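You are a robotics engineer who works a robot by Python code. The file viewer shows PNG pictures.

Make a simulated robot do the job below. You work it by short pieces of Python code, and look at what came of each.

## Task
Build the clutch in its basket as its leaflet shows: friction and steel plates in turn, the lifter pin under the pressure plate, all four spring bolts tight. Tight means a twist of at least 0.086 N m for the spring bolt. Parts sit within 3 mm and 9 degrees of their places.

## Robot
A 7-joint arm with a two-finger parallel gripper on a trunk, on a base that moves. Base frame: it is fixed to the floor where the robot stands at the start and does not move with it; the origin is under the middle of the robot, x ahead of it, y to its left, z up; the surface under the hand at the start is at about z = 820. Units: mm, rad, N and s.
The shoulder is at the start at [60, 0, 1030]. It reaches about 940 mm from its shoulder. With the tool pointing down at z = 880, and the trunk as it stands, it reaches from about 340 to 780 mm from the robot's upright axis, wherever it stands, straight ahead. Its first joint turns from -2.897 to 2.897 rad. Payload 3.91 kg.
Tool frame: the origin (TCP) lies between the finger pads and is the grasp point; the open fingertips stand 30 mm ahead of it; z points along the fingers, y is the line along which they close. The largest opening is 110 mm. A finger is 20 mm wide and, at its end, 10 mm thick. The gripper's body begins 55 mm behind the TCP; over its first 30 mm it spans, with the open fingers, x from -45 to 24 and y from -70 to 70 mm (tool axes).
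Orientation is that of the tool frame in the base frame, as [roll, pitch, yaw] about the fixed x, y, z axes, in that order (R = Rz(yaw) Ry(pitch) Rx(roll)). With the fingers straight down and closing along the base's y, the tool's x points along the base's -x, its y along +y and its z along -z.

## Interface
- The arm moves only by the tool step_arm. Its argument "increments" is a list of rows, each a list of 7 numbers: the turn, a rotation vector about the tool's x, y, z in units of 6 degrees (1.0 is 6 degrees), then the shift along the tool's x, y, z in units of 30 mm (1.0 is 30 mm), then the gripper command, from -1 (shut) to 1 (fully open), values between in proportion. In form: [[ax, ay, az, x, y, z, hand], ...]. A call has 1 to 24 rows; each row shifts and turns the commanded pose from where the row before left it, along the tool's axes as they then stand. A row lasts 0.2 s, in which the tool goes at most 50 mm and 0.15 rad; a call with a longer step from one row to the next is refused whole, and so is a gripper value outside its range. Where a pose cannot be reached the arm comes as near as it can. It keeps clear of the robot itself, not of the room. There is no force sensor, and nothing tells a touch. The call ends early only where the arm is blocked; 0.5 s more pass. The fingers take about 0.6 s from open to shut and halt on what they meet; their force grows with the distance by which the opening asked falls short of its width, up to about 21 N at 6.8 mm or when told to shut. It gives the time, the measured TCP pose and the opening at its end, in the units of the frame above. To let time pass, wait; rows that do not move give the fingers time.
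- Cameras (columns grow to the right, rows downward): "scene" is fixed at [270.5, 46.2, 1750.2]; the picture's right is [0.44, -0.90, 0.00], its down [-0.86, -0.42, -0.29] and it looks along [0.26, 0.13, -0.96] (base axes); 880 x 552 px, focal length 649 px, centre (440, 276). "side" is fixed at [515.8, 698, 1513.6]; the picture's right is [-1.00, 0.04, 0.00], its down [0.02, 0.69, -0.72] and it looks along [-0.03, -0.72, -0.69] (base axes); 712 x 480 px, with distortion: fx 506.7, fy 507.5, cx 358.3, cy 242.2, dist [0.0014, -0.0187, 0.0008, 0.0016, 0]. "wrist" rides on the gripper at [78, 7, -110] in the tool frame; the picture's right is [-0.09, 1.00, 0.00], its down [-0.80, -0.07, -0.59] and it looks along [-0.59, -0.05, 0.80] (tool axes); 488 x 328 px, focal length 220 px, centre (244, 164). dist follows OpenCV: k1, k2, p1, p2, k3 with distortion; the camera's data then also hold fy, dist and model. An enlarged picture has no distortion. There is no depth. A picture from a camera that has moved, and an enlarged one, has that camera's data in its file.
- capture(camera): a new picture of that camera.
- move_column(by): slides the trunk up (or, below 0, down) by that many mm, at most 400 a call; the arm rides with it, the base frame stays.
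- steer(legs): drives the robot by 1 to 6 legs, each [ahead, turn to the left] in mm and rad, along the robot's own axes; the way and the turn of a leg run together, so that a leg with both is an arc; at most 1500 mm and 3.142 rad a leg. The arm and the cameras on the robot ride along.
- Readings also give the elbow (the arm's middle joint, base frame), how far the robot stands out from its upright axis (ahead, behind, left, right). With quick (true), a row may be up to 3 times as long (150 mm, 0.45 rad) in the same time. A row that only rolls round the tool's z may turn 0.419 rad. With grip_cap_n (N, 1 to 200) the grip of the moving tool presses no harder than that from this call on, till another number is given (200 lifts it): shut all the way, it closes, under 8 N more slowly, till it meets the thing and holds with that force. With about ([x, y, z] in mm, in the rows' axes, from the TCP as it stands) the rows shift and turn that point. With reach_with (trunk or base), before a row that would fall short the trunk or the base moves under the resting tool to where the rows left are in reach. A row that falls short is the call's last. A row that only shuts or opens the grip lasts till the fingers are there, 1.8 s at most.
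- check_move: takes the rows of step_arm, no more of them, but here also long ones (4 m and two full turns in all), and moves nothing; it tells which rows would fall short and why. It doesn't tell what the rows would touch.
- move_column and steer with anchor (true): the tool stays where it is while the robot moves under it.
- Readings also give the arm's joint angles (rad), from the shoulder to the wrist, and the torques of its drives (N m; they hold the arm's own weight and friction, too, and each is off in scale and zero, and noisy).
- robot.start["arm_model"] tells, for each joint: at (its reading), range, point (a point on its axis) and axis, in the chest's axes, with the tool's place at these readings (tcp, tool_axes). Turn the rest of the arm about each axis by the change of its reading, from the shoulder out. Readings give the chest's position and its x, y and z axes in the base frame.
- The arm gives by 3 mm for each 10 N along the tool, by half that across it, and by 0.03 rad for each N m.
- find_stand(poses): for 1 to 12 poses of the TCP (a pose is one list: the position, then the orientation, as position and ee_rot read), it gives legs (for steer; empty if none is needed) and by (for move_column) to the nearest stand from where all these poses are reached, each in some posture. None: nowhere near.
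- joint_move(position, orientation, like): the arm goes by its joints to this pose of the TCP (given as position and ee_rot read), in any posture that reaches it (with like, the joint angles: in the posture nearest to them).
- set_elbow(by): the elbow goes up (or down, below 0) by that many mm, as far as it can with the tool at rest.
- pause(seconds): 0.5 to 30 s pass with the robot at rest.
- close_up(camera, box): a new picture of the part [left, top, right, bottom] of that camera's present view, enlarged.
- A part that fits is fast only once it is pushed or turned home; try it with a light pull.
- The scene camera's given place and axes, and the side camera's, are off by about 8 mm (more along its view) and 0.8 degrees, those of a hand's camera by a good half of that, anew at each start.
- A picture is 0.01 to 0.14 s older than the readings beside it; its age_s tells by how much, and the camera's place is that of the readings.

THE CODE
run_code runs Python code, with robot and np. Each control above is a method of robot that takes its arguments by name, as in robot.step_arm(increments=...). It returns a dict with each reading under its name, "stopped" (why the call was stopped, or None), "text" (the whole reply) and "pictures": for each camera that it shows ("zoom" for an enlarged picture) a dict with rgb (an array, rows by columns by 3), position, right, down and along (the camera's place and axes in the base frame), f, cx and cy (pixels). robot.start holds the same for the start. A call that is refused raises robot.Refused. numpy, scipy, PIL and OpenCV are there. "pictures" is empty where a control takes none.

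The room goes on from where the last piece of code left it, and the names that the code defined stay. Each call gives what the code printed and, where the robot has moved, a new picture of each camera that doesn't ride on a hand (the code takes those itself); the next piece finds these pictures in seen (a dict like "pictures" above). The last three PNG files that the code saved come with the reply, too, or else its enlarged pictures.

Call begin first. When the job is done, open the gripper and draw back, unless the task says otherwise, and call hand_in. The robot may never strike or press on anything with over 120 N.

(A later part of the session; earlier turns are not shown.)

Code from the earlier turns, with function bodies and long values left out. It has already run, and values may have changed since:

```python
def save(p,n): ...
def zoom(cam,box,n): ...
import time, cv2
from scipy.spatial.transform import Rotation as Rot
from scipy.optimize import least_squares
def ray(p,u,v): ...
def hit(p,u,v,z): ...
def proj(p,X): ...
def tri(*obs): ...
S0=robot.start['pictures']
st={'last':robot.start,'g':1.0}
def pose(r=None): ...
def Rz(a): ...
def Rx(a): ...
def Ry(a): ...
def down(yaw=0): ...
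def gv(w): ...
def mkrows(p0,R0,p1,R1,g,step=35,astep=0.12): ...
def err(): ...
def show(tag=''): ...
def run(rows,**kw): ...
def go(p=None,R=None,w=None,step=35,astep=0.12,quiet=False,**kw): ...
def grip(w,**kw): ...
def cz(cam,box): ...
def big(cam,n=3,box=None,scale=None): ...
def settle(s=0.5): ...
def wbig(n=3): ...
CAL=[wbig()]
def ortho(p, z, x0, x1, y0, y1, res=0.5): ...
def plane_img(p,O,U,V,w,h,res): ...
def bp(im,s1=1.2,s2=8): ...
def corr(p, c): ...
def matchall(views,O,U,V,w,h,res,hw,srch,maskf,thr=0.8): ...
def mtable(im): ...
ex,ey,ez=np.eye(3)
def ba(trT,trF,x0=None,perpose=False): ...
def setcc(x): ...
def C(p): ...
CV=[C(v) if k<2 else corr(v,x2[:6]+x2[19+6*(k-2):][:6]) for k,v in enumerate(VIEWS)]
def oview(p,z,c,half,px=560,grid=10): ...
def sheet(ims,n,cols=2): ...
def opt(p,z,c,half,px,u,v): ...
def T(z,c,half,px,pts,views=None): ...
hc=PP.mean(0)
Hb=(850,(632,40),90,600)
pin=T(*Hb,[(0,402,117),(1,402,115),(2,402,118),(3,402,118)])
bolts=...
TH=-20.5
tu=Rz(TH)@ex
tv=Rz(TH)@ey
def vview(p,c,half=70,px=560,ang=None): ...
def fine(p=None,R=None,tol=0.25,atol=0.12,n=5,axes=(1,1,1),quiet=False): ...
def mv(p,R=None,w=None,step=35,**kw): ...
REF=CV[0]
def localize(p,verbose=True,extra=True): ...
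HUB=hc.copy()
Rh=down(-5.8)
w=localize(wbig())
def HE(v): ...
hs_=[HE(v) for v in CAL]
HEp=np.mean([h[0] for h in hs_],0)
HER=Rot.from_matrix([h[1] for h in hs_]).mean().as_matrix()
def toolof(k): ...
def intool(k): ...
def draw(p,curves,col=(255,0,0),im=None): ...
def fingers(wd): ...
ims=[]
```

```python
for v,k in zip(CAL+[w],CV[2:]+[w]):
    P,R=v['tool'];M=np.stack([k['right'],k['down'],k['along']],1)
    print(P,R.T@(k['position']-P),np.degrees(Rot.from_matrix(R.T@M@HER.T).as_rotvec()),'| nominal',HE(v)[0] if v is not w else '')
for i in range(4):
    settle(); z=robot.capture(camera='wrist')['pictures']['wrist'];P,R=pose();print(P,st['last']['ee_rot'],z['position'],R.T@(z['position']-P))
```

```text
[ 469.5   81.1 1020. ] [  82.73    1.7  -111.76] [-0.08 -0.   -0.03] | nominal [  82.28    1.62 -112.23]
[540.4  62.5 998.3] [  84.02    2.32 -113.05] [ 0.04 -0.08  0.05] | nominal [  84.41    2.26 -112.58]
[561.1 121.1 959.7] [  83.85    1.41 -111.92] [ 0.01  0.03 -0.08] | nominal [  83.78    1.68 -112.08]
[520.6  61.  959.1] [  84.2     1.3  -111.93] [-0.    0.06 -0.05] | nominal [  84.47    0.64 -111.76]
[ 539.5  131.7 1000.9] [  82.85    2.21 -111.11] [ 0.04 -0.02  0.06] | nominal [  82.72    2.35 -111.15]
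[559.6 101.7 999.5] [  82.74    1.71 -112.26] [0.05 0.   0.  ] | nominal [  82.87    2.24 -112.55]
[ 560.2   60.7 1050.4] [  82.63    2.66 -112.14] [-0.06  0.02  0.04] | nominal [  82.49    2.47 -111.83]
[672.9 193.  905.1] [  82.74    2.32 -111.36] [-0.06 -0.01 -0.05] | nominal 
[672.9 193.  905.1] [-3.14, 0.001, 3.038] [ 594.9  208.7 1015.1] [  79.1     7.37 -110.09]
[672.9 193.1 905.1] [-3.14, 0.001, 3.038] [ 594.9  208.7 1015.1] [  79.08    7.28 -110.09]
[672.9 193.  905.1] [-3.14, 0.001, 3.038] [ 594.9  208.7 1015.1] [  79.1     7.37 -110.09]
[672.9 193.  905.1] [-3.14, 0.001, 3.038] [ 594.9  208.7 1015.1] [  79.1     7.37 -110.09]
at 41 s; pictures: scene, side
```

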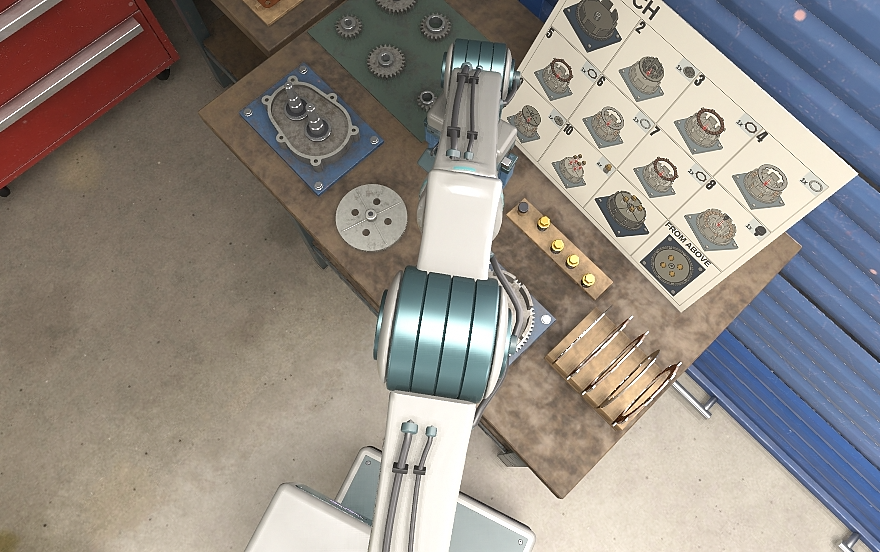

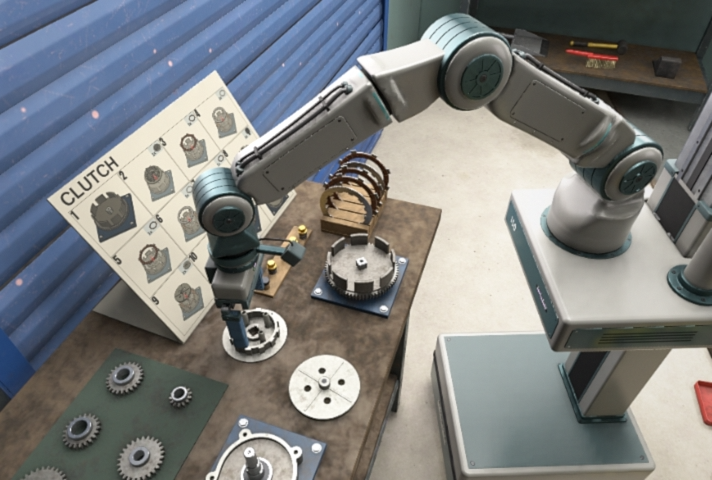

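```python
def look(n=2,verbose=False):
    k=localize(big('wrist',n,[0,0,475,160] if n==2 else [0,0,475,205]),verbose); k['T']=toolof(k); return k
def vfine(p,R,tol=0.25,atol=0.15,n=4,axes=(1,1,1),gain=1.0):
    p=np.array(p,float)
    for i in range(n+1):
        k=look();P,Rm=k['T'];e=(p-P)*np.array(axes);a=Rot.from_matrix(R@Rm.T).as_rotvec()
        print(' v',i,'true',P,'res',P-p,np.degrees(-a),'read-true',pose()[0]-P,'cmd-true',st['p']-P)
        if (np.abs(e).max()<tol and np.degrees(np.abs(a).max())<atol) or i==n or np.linalg.norm(e)>6: break
        go(st['p']+e*gain,Rot.from_rotvec(a*gain).as_matrix()@st['R'],quiet=True)
    return k
go(st['p']+[0,0,-45],step=20,quiet=True)
k=vfine([HUB[0],HUB[1],859.5],Rh,tol=0.35)
grip(0)
settle(); show()
k1=look(3); print(k1['T'][0])
go(st['p']+[0,0,25],step=12)
k2=look(3); print(k2['T'][0])
sheet([oview(k1,856.65,HUB,50,500),oview(k2,856.65+k2['T'][0][2]-k1['T'][0][2],HUB,50,500)],'a.png')
zoom('side',[200,270,320,375],'b.png');
```

```text
v 0 true [673.   193.4  859.96] res [0.04 0.04 0.46] [-0.02 -0.11 -0.09] read-true [ 0.3   0.3  -0.16] cmd-true [ 0.51 -0.97  0.58]
 v 1 true [672.22 193.25 858.34] res [-0.74 -0.1  -1.16] [-0.06 -0.06 -0.09] read-true [-0.22 -1.35  1.36] cmd-true [ 1.25 -0.86  1.74]
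 v 2 true [673.13 193.67 859.93] res [0.16 0.31 0.43] [-0.28  0.35  0.45] read-true [-0.23  0.23 -0.23] cmd-true [ 1.09 -1.17  1.31]
 v 3 true [672.79 193.34 859.95] res [-0.17 -0.02  0.45] [ 0.36  0.07 -0.07] read-true [-0.19  0.16 -0.35] cmd-true [ 1.25 -1.16  0.86]
 v 4 true [672.68 193.8  859.77] res [-0.28  0.44  0.27] [-0.08 -0.12 -0.09] read-true [-0.08  0.2  -0.37] cmd-true [ 1.54 -1.6   0.59]
grip t 45.3 pos [673.0, 193.8, 859.2] err [-1.21  1.6  -1.16] [-0.22  0.11  0.12] w 83.7 q [-0.28  0.94  0.05  1.21 -0.05  0.99  0.44] stop None
 t 45.8 pos [673.1, 193.9, 859.2] err [-1.11  1.7  -1.16] [-0.22  0.11  0.12] w 83.7 q [-0.28  0.94  0.05  1.21 -0.05  0.99  0.44] stop None
[673.24 193.66 859.54]
 t 46.8 pos [672.8, 193.5, 884.6] err [-1.41  1.3  -0.76] [-0.22  0.11  0.12] w 83.7 q [-0.28  0.91  0.05  1.2  -0.05  1.04  0.44] stop None
[673.06 193.79 883.99]
at 47 s; pictures: scene, side, a.png, b.png
```

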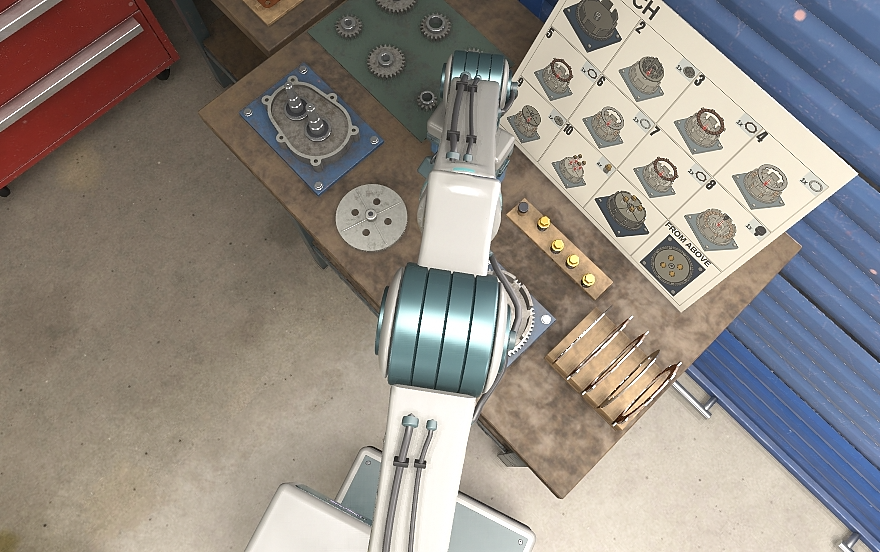

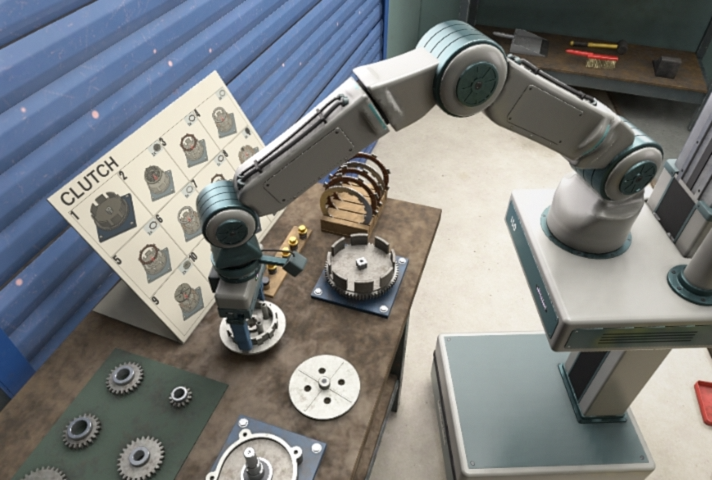

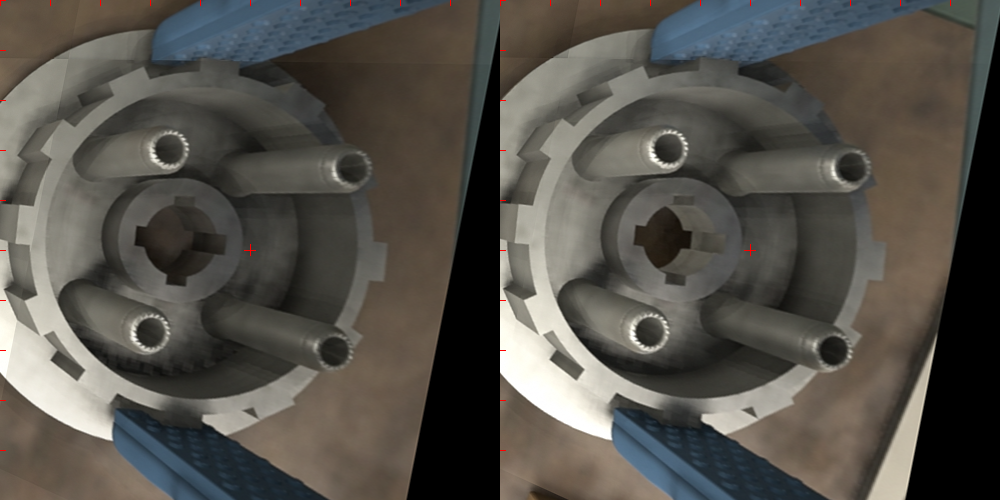

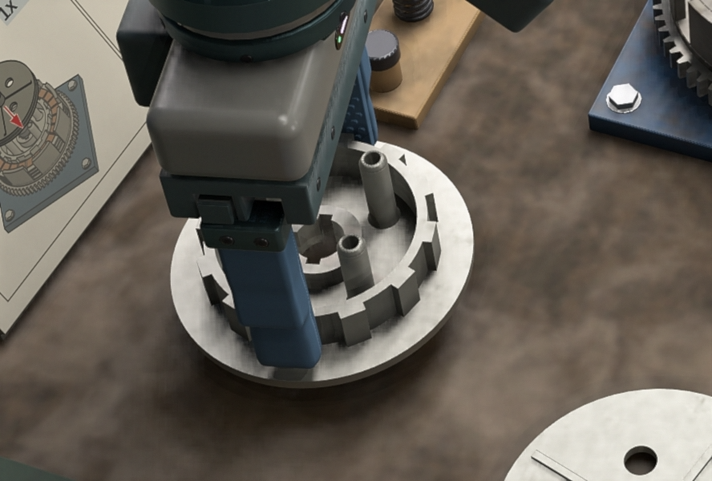

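```python
BC=np.array([490.0,74.24])
Rb=down(-20.5)
offH=Rz(-14.7)[:2,:2]@np.array([-0.35,-0.28])
go([HUB[0],HUB[1],945],Rh,step=25,quiet=True)
go([*(BC-offH),945],Rb,step=25)
go([*(BC-offH),928],Rb,step=10)
for i in range(3):
    k=look(2,True);print(k['T'][0],np.degrees(Rot.from_matrix(k['T'][1]@Rb.T).as_rotvec()),pose()[0]);settle()
k=look(3,True)
save(k,'a.png')
zoom('side',[300,200,420,305],'b.png');
```

```text
t 50.2 pos [490.6, 75.8, 944.4] err [ 0.19  1.38 -0.6 ] [ 0.23  0.04 -0.1 ] w 83.7 q [-0.18  0.35 -0.01  2.02  0.01  0.77  0.52] stop None
 t 51.0 pos [489.7, 76.4, 925.7] err [-0.71  1.98 -2.3 ] [ 0.19 -0.07  0.07] w 83.7 q [-0.18  0.38 -0.01  2.04  0.01  0.72  0.52] stop None
localize n 169 rms 0.07 shift [0.64 0.75 0.41] rot [-0.05 -0.08  0.04]
[489.64  76.   925.65] [ 0.21  0.01 -0.06] [489.7  76.4 925.7]
localize n 169 rms 0.073 shift [0.59 0.84 0.48] rot [-0.07 -0.08  0.04]
[489.5   76.   925.92] [ 0.21  0.01 -0.04] [489.6  76.4 925.9]
localize n 169 rms 0.071 shift [0.55 0.85 0.51] rot [-0.08 -0.07  0.04]
[489.49  76.01 925.97] [ 0.21 -0.   -0.04] [489.6  76.4 926. ]
localize n 177 rms 0.063 shift [0.62 0.74 0.51] rot [-0.06 -0.06  0.04]
at 52 s; pictures: scene, side, a.png, b.png
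```

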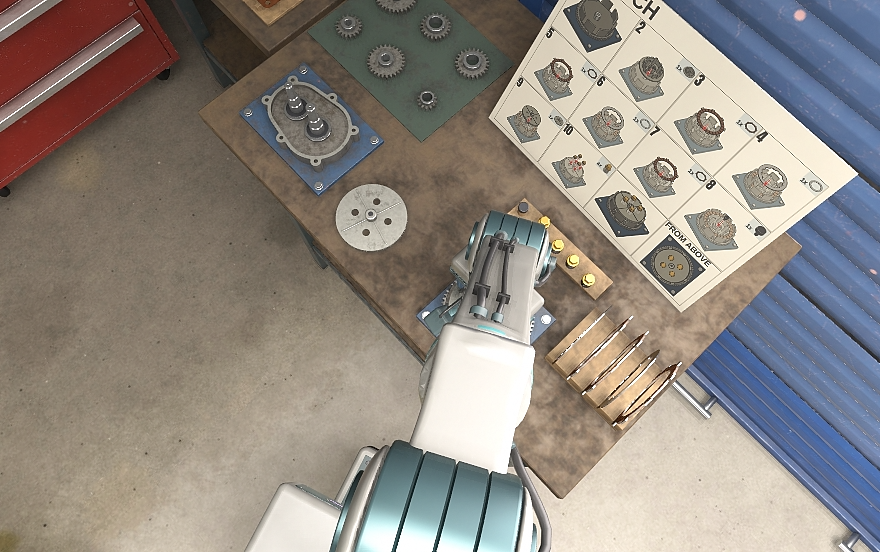

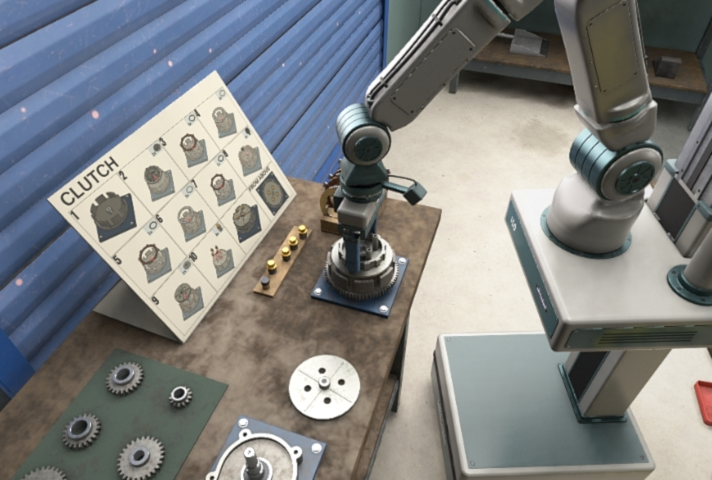

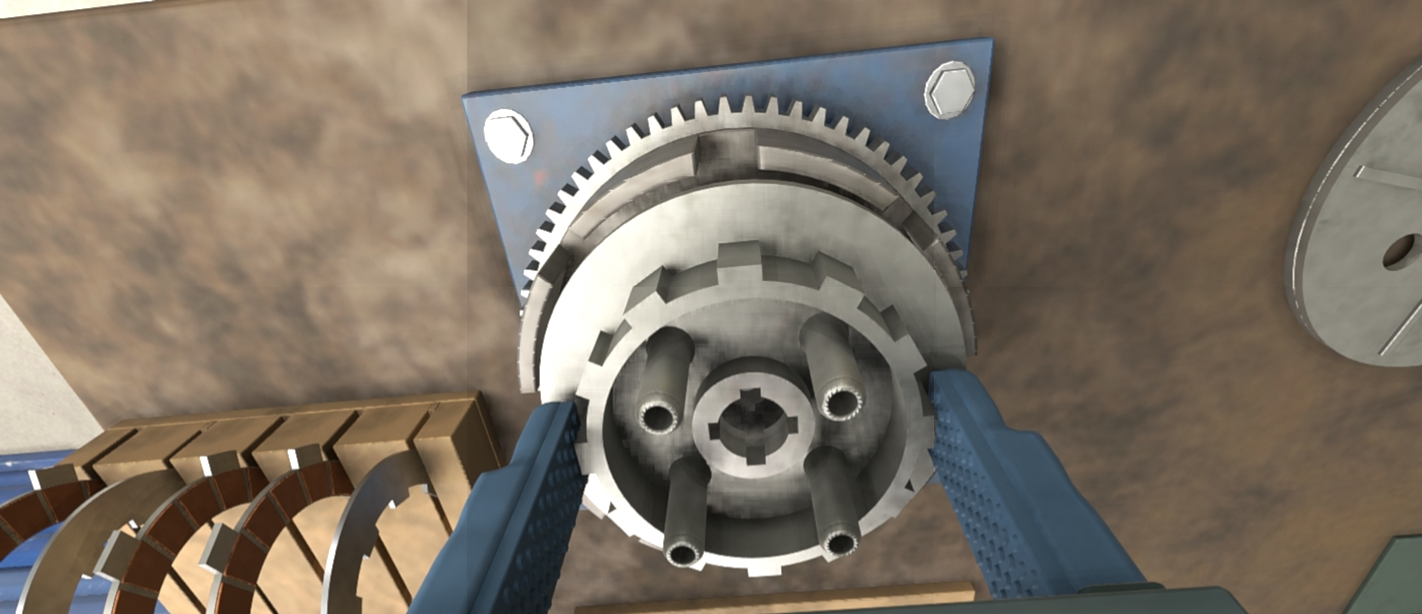

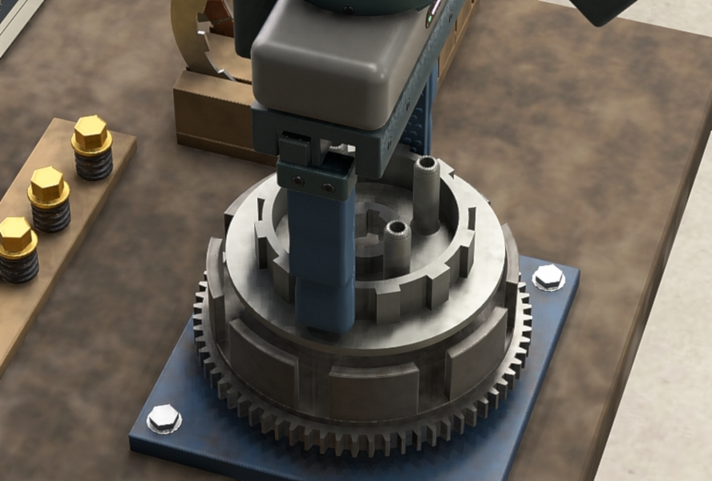

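```python
def vfine(p,R,tol=0.25,atol=0.2,n=5,axes=(1,1,1),gain=0.9,ztol=0.6):
    p=np.array(p,float)
    for i in range(n+1):
        settle()
        k=look();P,Rm=k['T'];e=(p-P)*np.array(axes);a=Rot.from_matrix(R@Rm.T).as_rotvec()
        print(' v',i,'true',P,'res',P-p,np.degrees(-a),'read-true',pose()[0]-P,'cmd-true',st['p']-P)
        if (np.abs(e[:2]).max()<tol and abs(e[2])<ztol and np.degrees(np.abs(a).max())<atol) or i==n or np.linalg.norm(e)>6: break
        if np.degrees(np.abs(a).max())<atol: a=a*0
        go(st['p']+e*gain,Rot.from_rotvec(a*gain).as_matrix()@st['R'],quiet=True)
    return k
go(st['p']+[0.8,-1.5,-13],Rx(-0.2)@st['R'],step=5)
k=vfine([*(BC-offH),912],Rb,tol=0.2)
zp=k['T'][0][2]-2.9
k=look(3)
im=oview(k,zp,BC,40,600)
for a in (24.5,114.5,204.5,294.5):
    cv2.circle(im,(int(round((299.5+7.5*26*np.cos(np.radians(a)))*16)),int(round((299.5-7.5*26*np.sin(np.radians(a)))*16))),int(7.5*3*16),(255,0,0),1,cv2.LINE_AA,4)
sheet([im],'a.png',1)
```

```text
t 53.4 pos [490.1, 74.5, 915.3] err [-1.11  1.58  0.3 ] [ 0.   -0.11 -0.05] w 83.7 q [-0.19  0.4  -0.02  2.05  0.    0.69  0.53] stop None
 v 0 true [490.69  75.3  913.95] res [0.28 0.88 1.95] [-0.25 -0.25 -0.04] read-true [-0.09  0.9  -0.75] cmd-true [ 0.52 -2.38  1.05]
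 v 1 true [490.61  73.93 912.25] res [ 0.2  -0.5   0.25] [-0.    0.44 -0.05] read-true [-0.01 -0.53 -0.65] cmd-true [ 0.34 -1.79  1.  ]
 v 2 true [490.92  74.13 911.78] res [ 0.51 -0.29 -0.22] [ 0.21 -0.   -0.05] read-true [-0.02 -0.53 -0.58] cmd-true [-0.15 -1.55  1.24]
 v 3 true [490.16  73.97 912.33] res [-0.25 -0.46  0.33] [-0.24 -0.2  -0.04] read-true [ 0.94 -1.07 -0.23] cmd-true [ 0.15 -1.12  0.9 ]
 v 4 true [490.64  74.6  911.82] res [ 0.23  0.18 -0.18] [-0.07 -0.11  0.2 ] read-true [ 0.96 -1.   -1.12] cmd-true [-0.11 -1.35  1.11]
 v 5 true [490.31  75.65 912.08] res [-0.1   1.22  0.08] [-0.07 -0.11  0.21] read-true [ 0.39 -0.65  0.62] cmd-true [ 0.02 -2.55  1.01]
at 59 s; pictures: scene, side, a.png
```

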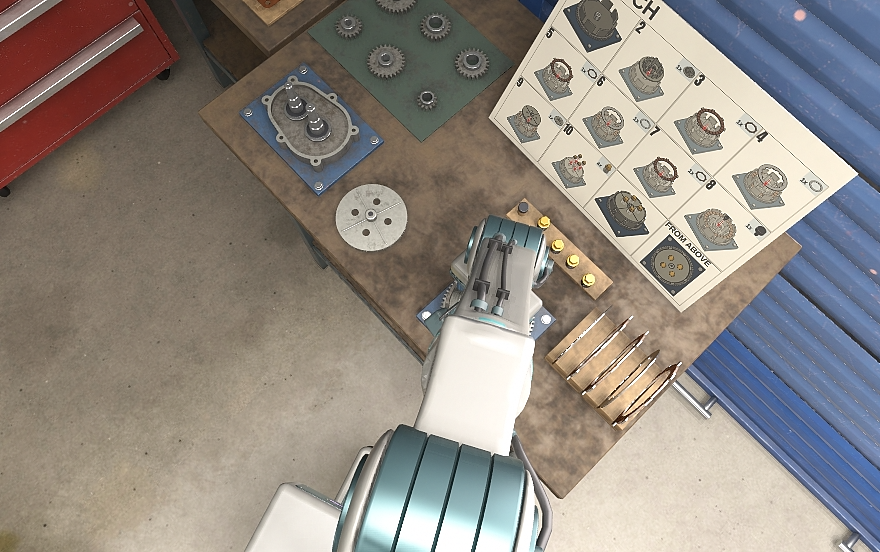

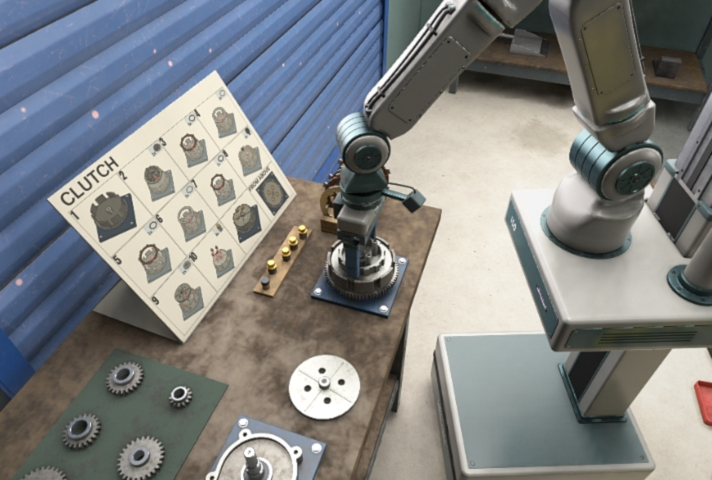

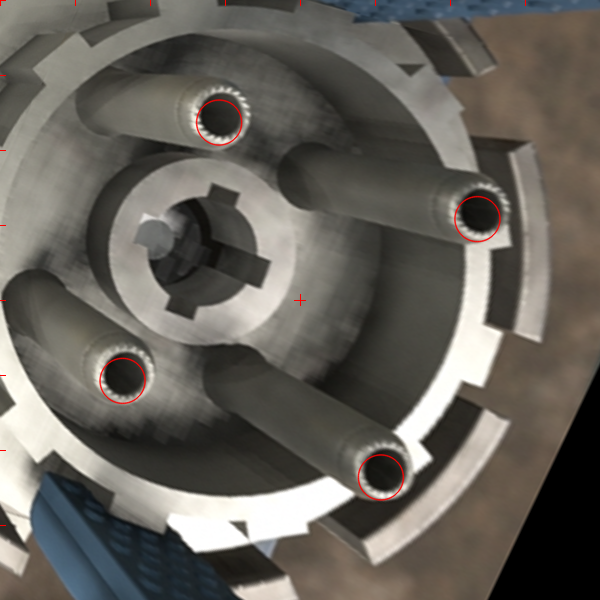

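```python
def rel(d,step=2,R=None,lk=True):
    go(st['p']+np.array(d,float),R,step=step,quiet=True)
    if lk:
        settle();k=look();P,Rm=k['T']
        print('true',P,'cmd-true',st['p']-P,'ang',np.degrees(Rot.from_matrix(Rm@st['R'].T).as_rotvec()),'tq',st['last']['joint torques'],'w',st['last']['grip_width']);return k
k=rel([-0.1,-0.5,-1.5],1)
k=rel([0,0,-3],1)
```

```text
true [489.87  74.   911.34] cmd-true [ 0.36 -1.4   0.25] ang [-0.17 -0.22  0.22] tq [-0.37, -17.02, 0.98, -6.66, 0.04, 0.04, -0.1] w 83.7
true [490.15  74.28 908.54] cmd-true [ 0.08 -1.69  0.05] ang [-0.18 -0.21  0.21] tq [-0.14, -17.22, 0.86, -6.7, 0.04, 0.05, -0.05] w 83.7
at 61 s; pictures: scene, side, 226_zoom.png, 229_zoom.png, 230_zoom.png
```

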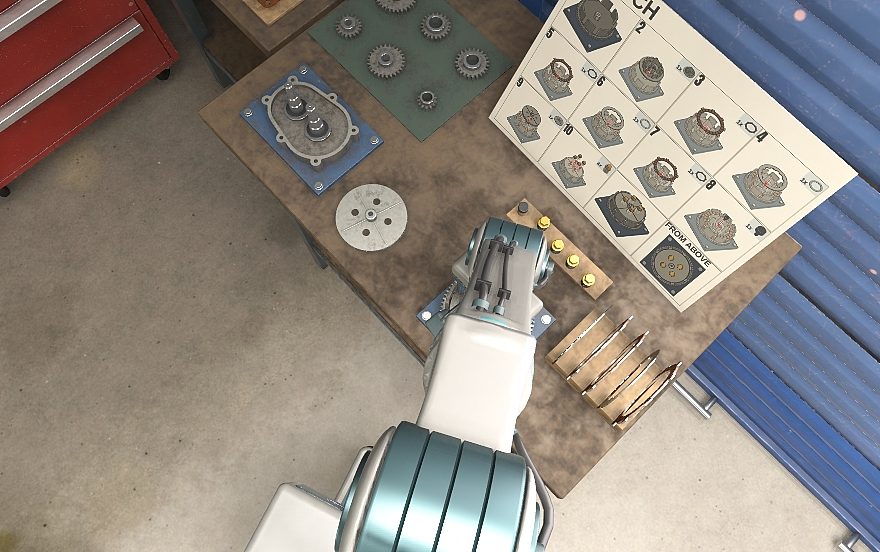

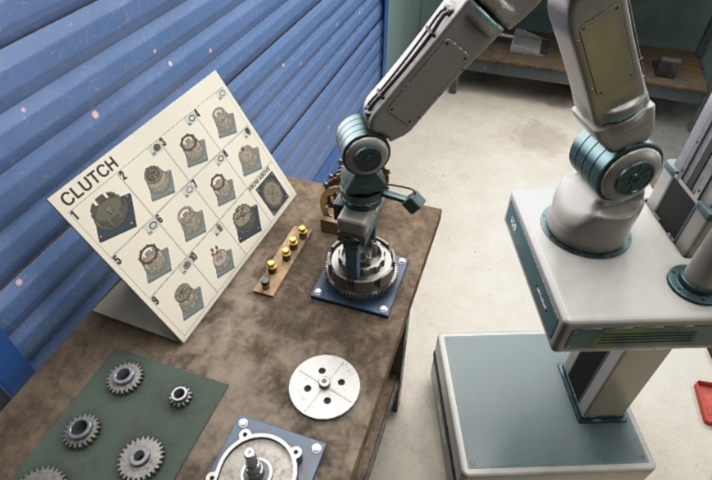

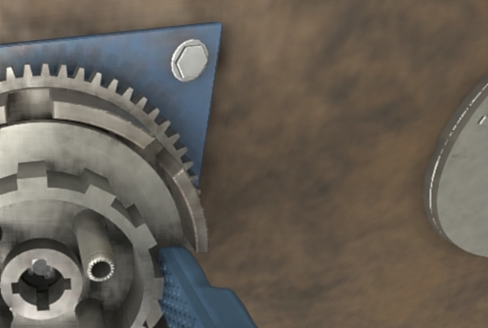

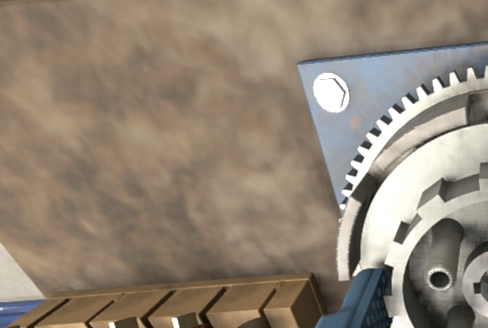

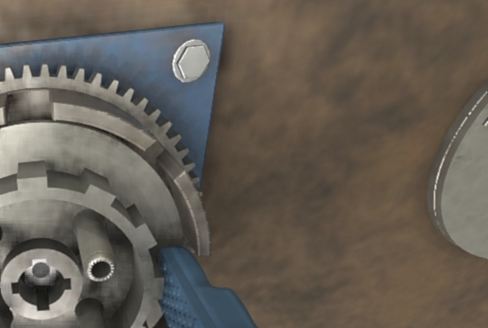

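```python
for d in (3,3,3,2,2,1.5):
    k=rel([0,0,-d],1)
    if (st['p']-k['T'][0])[2]<-1.3: break
save(k,'a.png')
```

```text
true [489.88  74.26 904.73] cmd-true [ 0.34 -1.67  0.86] ang [-0.19 -0.22  0.22] tq [-0.19, -17.36, 0.83, -6.58, 0.03, 0.03, -0.07] w 83.7
true [489.73  74.2  901.74] cmd-true [ 0.49 -1.6   0.85] ang [-0.15 -0.3   0.22] tq [-0.23, -16.97, 0.73, -6.14, 0.0, 0.34, -0.09] w 83.7
true [489.89  73.87 898.81] cmd-true [ 0.34 -1.28  0.78] ang [-0.07 -0.32  0.22] tq [0.05, -16.61, 0.63, -4.96, -0.09, 0.64, -0.06] w 83.7
true [489.98  73.97 896.7 ] cmd-true [ 0.25 -1.37  0.88] ang [-0.16 -0.17  0.2 ] tq [-0.08, -18.1, 0.96, -6.38, 0.03, 0.07, -0.07] w 83.7
true [489.94  73.96 895.58] cmd-true [ 0.29 -1.36  0.01] ang [-0.19 -0.18  0.24] tq [-0.1, -16.2, 0.53, -4.78, -0.01, 0.39, -0.06] w 83.7
true [489.93  73.94 895.55] cmd-true [ 0.29 -1.34 -1.46] ang [-0.21 -0.2   0.23] tq [0.32, -14.53, 1.12, -4.55, 0.2, -0.15, -0.2] w 83.7
at 69 s; pictures: scene, side, a.png
```

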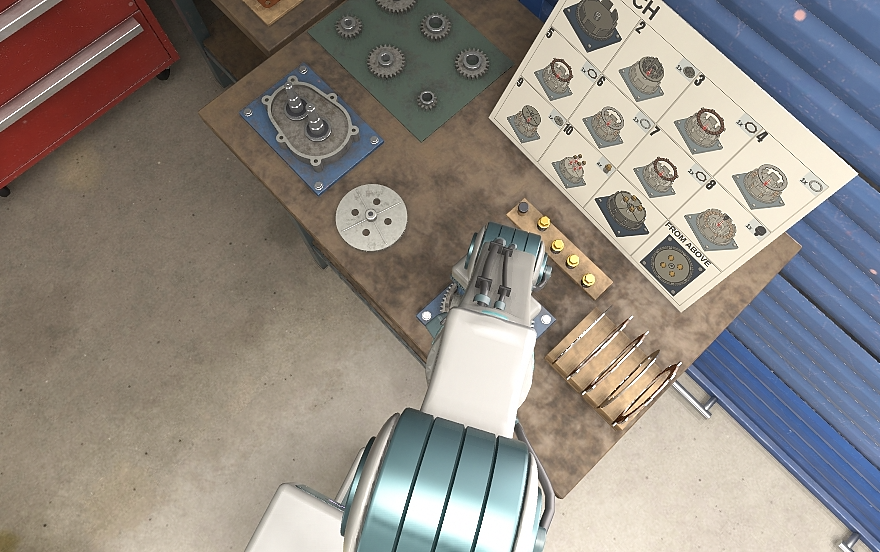

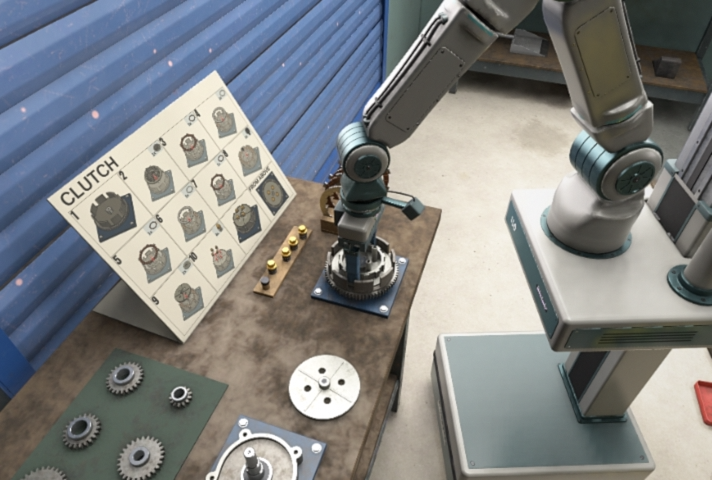

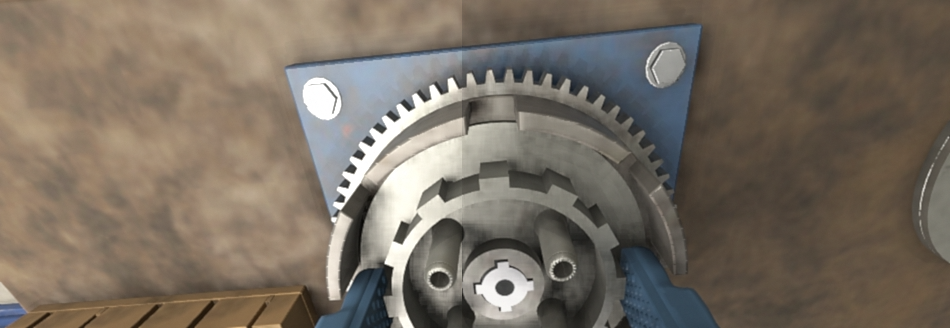

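```python
rel([0,0,1.8],1,lk=False)
grip(88); settle(); show()
go(st['p']+[0,0,45],step=8)
settle();kh=look(3,True)
go([470,-60,1030],down(-20.5),w=60); 
go([440,-120,1010],down(69.5)@Ry(-12)); settle(); kr1=look(3,True); save(kr1,'b.png')
go([400,-260,1130],down(20))
SC1=C(big('scene',6,[430,255,545,370]));SD1=C(big('side',6,[310,220,415,300]))
sheet([oview(v,892.5,BC,65,520) for v in (SC1,SD1,kh)],'a.png',3)
```

```text
grip t 70.3 pos [490.3, 74.0, 897.1] err [0.08 1.41 1.21] [-0.2  -0.08  0.26] w 87.6 q [-0.18  0.44 -0.02  2.06  0.01  0.64  0.52] stop None
 t 70.8 pos [490.2, 74.0, 897.1] err [-0.02  1.41  1.21] [-0.2  -0.08  0.26] w 87.6 q [-0.18  0.44 -0.02  2.06  0.01  0.64  0.52] stop None
 t 72.3 pos [489.8, 73.4, 940.8] err [-0.42  0.81 -0.09] [-0.24 -0.19  0.26] w 87.6 q [-0.19  0.35 -0.02  2.03  0.01  0.76  0.52] stop None
localize n 199 rms 0.074 shift [-0.18  0.73  0.33] rot [ 0.02 -0.05  0.02]
 t 74.3 pos [470.4, -59.2, 1028.8] err [ 0.4  0.8 -1.2] [ 0.03 -0.01  0.24] w 59.4 q [ 0.05  0.17 -0.11  1.99  0.02  0.98  0.19] stop None
 t 77.7 pos [439.5, -118.5, 1009.4] err [-0.5  1.5 -0.6] [-0.09 -0.    0.2 ] w 59.4 q [ 0.4   0.17 -0.01  2.07  0.27  0.93 -1.79] stop None
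localize n 89 rms 0.114 shift [1.08 0.92 0.37] rot [-0.06 -0.06 -0.03]
 t 80.2 pos [399.7, -258.9, 1130.8] err [-0.3  1.1  0.8] [-0.07 -0.08 -0.2 ] w 59.4 q [ 0.46  0.12 -0.21  1.76  0.02  1.27 -1.02] stop None
at 80 s; pictures: scene, side, b.png, a.png
```

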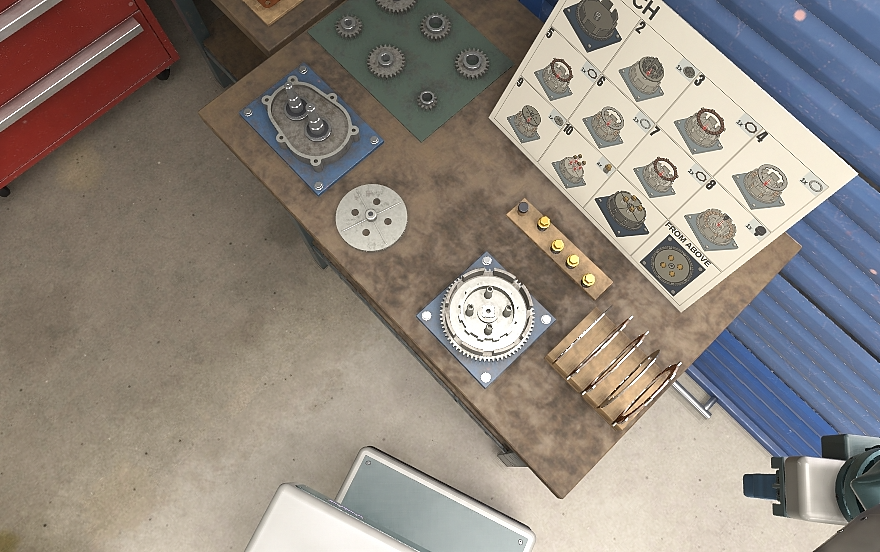

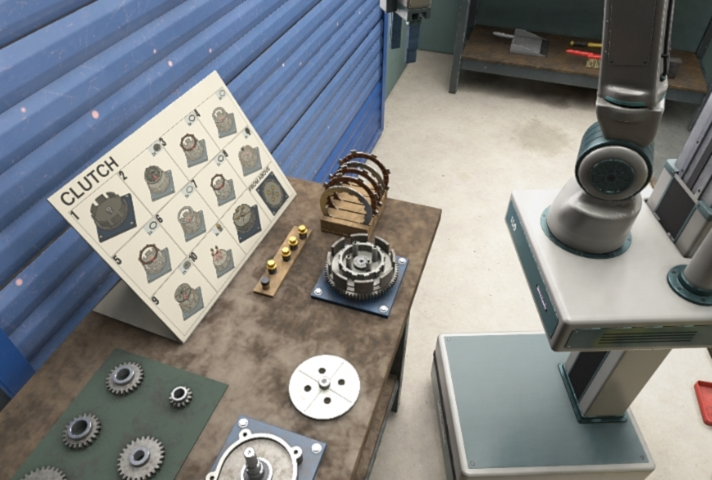

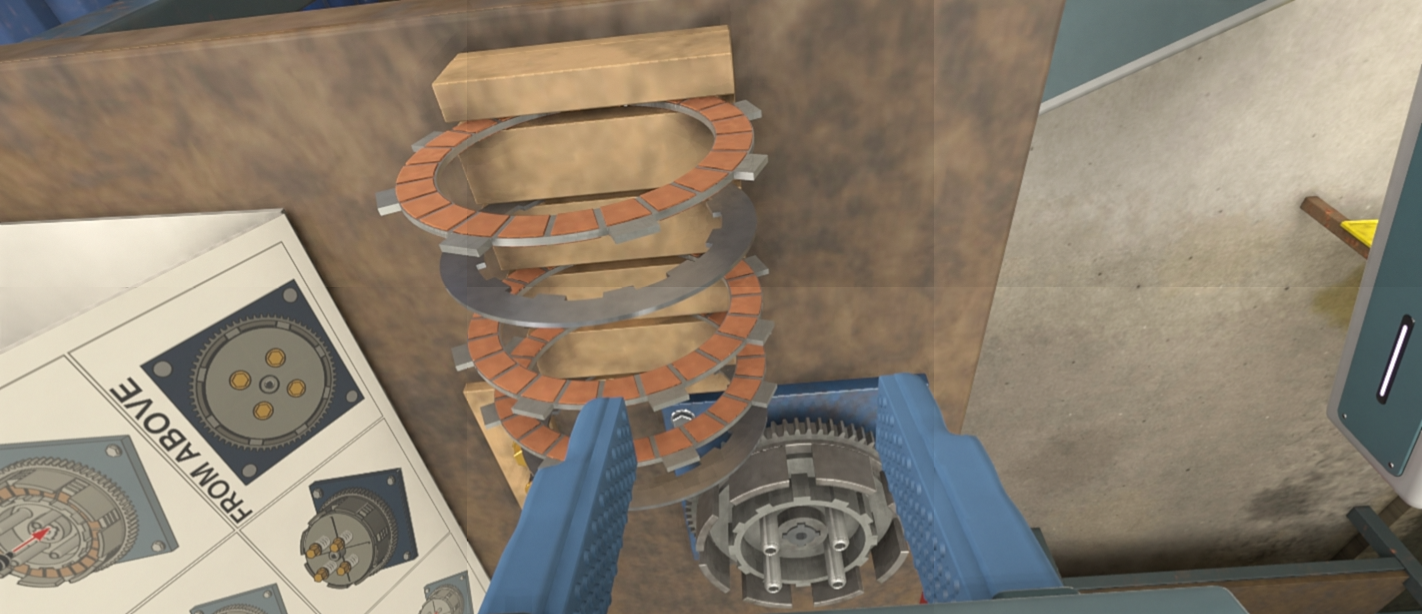

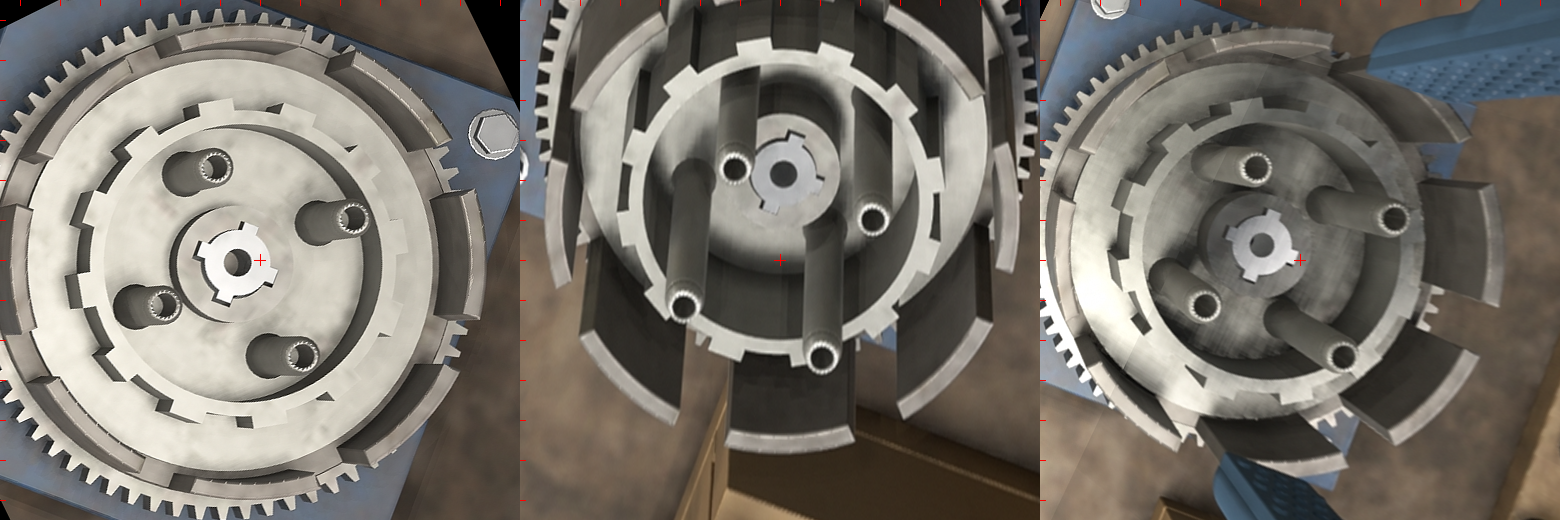

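```python
HC=np.array([489.5,73.7])
def W(u,v,z): return np.array([*BC,0])+u*tu+v*tv+z*ez
def UV(P): d=np.array(P)-[*BC,0]; return np.array([d@tu,d@tv,d[2]])
SDr=C(big('side',6,[310,140,410,240]));SCr=C(big('scene',6,[540,300,690,440]))
save(SDr,'a.png');save(SCr,'b.png')
print(SDr['rgb'].shape,SCr['rgb'].shape)
```

```text
(599, 712, 3) (839, 897, 3)
at 80 s; pictures: a.png, b.png
```

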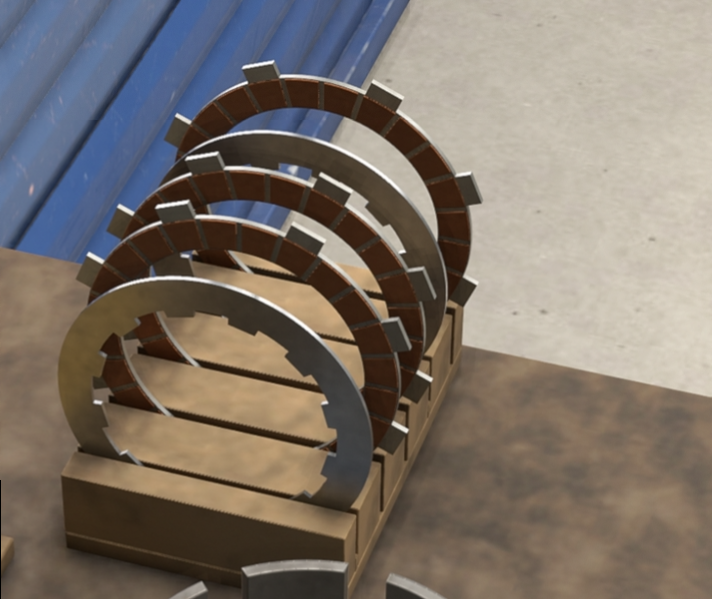

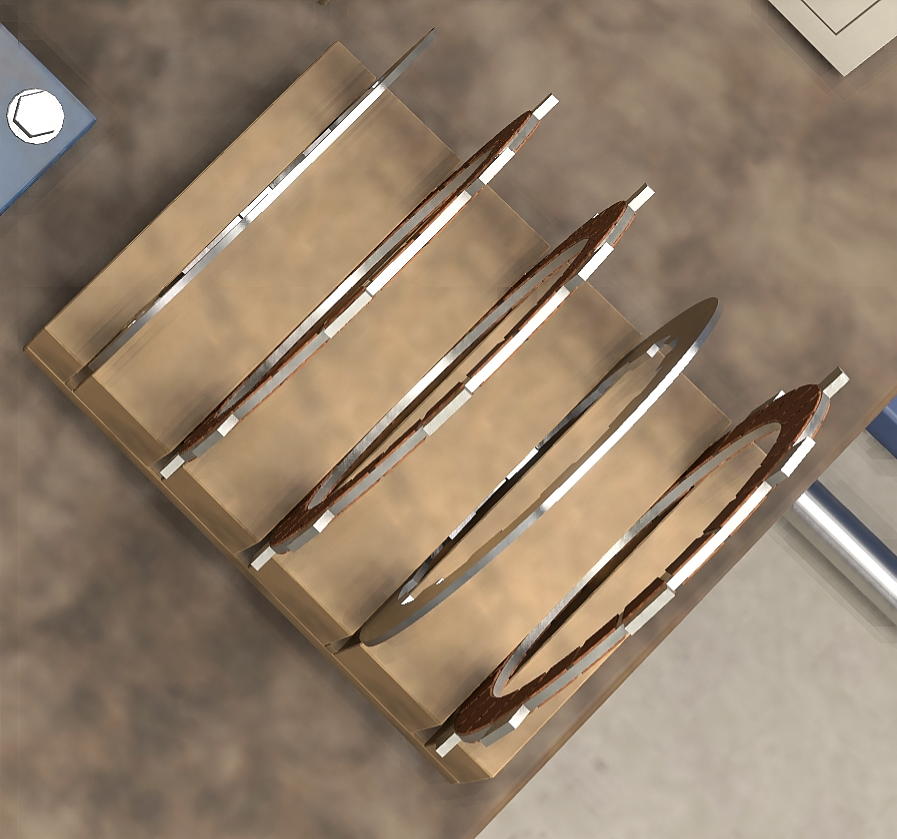

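```python
for nm,o in [('near u+',[(SCr,337,41),(SDr,62,474)]),('near u-',[(SCr,45,328),(SDr,350,512)]),('far u-',[(SCr,493,777),(kr1,731,50)]),
  ('F5 tab1',[(SDr,258,67),(SCr,796,458),(kr1,461,250)]),('F5 tab2',[(SDr,387,88),(SCr,651,610),(kr1,639,234)]),('F5 tab0',[(SDr,171,124),(SCr,838,378),(kr1,385,207)]),
  ('F3 tab1',[(SDr,202,157),(SCr,596,262)]),('F3 tab2',[(SDr,335,181),(SCr,447,412)]),('F2 tab1',[(SDr,173,206),(SCr,497,167)]),('F2 tab2',[(SDr,308,230),(SCr,348,314)])]:
    X,e=tri(*o);print(nm,X,UV(X),e)
```

```text
near u+ [567.27 -59.8  854.18] [119.32 -98.49 854.18] [0.04, 0.04]
near u- [472.09 -24.1  866.18] [ 17.66 -98.39 866.18] [0.71, 0.71]
far u- [ 425.43 -155.82  852.38] [  20.09 -238.11  852.38] [0.28, 0.28]
F5 tab1 [ 498.21 -167.88  941.47] [  92.48 -223.92  941.47] [0.16, 0.27, 0.14]
F5 tab2 [ 455.12 -151.84  942.67] [  46.51 -223.98  942.67] [0.26, 0.22, 0.42]
F5 tab0 [ 527.66 -178.59  910.73] [ 123.82 -223.63  910.73] [1.16, 0.73, 0.47]
F3 tab1 [ 518.02 -115.86  941.7 ] [  92.82 -168.25  941.7 ] [0.03, 0.03]
F3 tab2 [474.86 -99.28 942.94] [  46.59 -167.83  942.94] [0.32, 0.32]
F2 tab1 [527.76 -89.73 941.44] [  92.79 -140.37  941.44] [0.07, 0.07]
F2 tab2 [484.66 -73.06 943.15] [  46.58 -139.84  943.15] [0.25, 0.25]
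at 80 s; pictures: none, as the robot has not moved
```

```python
def Rlev(roll=0,tilt=0):
    R=np.stack([ez,tu,tv],1)
    return Rot.from_rotvec(-np.radians(tilt)*tu).as_matrix()@R@Rz(roll)
print(np.linalg.det(Rlev()))
def chk(way):
    rows=[];p,R=st['p'],st['R']
    for p1,R1 in way:
        rows+=mkrows(p,R,np.array(p1,float),R1,st['g'],step=200,astep=0.6);p,R=np.array(p1,float),R1
    print(len(rows),robot.check_move(increments=rows)['text'])
way=[(W(68,-300,1080),down(-45)),(W(68,-300,1040),down(-110.5)),(W(68,-300,1000),Rlev(0,45)),(W(68,-300,960),Rlev()),(W(68,-300,886),Rlev()),(W(68,-190,886),Rlev(11)),(W(68,-190,960),Rlev(11))]
chk(way)
print(UV(hit(C(dict(S0['scene'],cam='scene')),560,497,820.3)),UV(hit(C(dict(S0['scene'],cam='scene')),801,246,820.3)))
```

```text
1.0
11 every row is in reach
[ -99.37 -244.47  820.3 ] [ 427.21 -247.3   820.3 ]
at 80 s; pictures: scene, side
```

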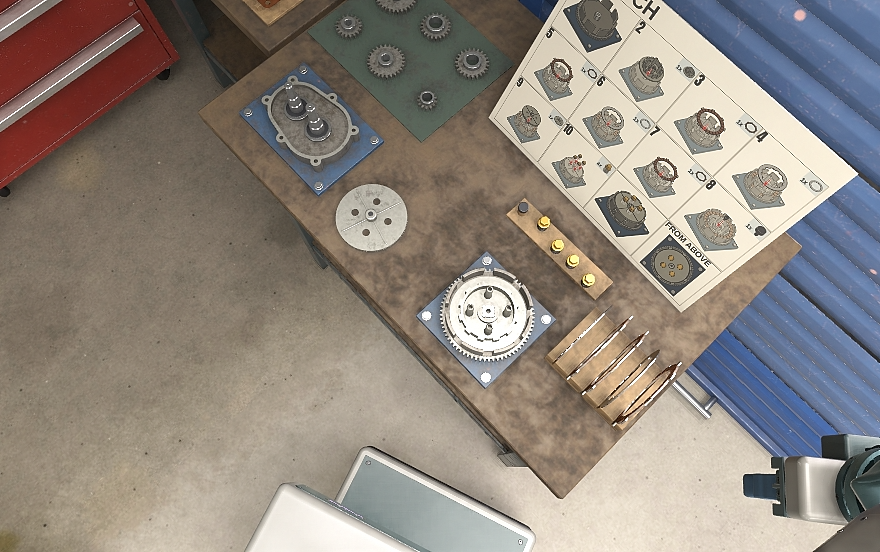

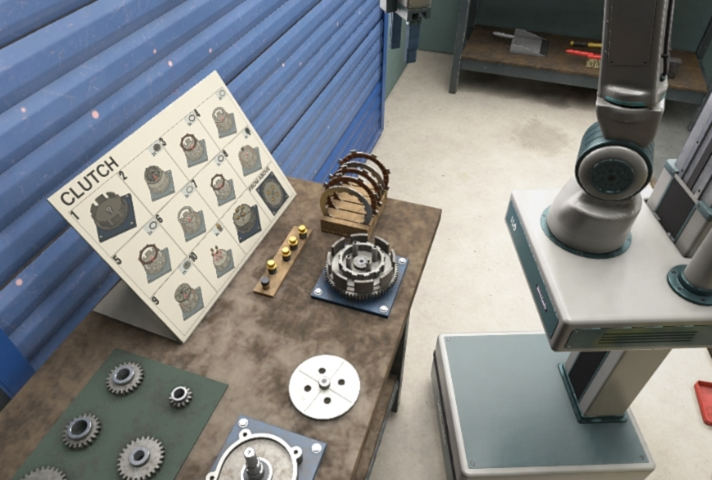

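```python
for p,R in way[:4]: go(p,R,w=50)
go(W(68,-300,886),Rlev(),step=20)
settle(); print(st['last']['elbow'])
k=look(3,True);print(UV(k['T'][0]),np.degrees(Rot.from_matrix(k['T'][1]@Rlev().T).as_rotvec()));save(k,'a.png')
```

```text
t 82.7 pos [447.4, -229.5, 1079.6] err [-1.23  1.08 -0.4 ] [-0.06  0.06 -0.01] w 49.3 q [ 0.3   0.22 -0.27  1.78  0.06  1.15  0.2 ] stop None
 t 85.2 pos [448.3, -228.3, 1039.5] err [-0.33  2.28 -0.5 ] [-0.26  0.13  0.17] w 49.3 q [ 0.17  0.27 -0.42  1.85  0.12  1.05  1.28] stop None
 t 87.2 pos [448.2, -229.5, 999.1] err [-0.43  1.08 -0.9 ] [-0.19 -0.13  0.1 ] w 49.3 q [ 0.61  0.5  -0.28  1.81  0.8   1.41  0.67] stop None
 t 89.0 pos [448.4, -230.4, 960.8] err [-0.23  0.18  0.8 ] [-0.12  0.11  0.21] w 49.3 q [0.95 0.88 0.04 1.73 1.05 1.83 0.48] stop None
 t 90.2 pos [447.9, -232.7, 886.0] err [-0.73 -2.12  0.  ] [-0.18  0.21  0.15] w 49.3 q [1.   1.04 0.1  1.67 0.99 1.74 0.41] stop None
[248.8, -290.8, 1190.3]
localize n 51 rms 0.088 shift [0.6  0.38 0.59] rot [-0.13  0.09 -0.02]
[  67.36 -300.09  886.6 ] [-0.32  0.13  0.13]
at 91 s; pictures: scene, side, a.png
```

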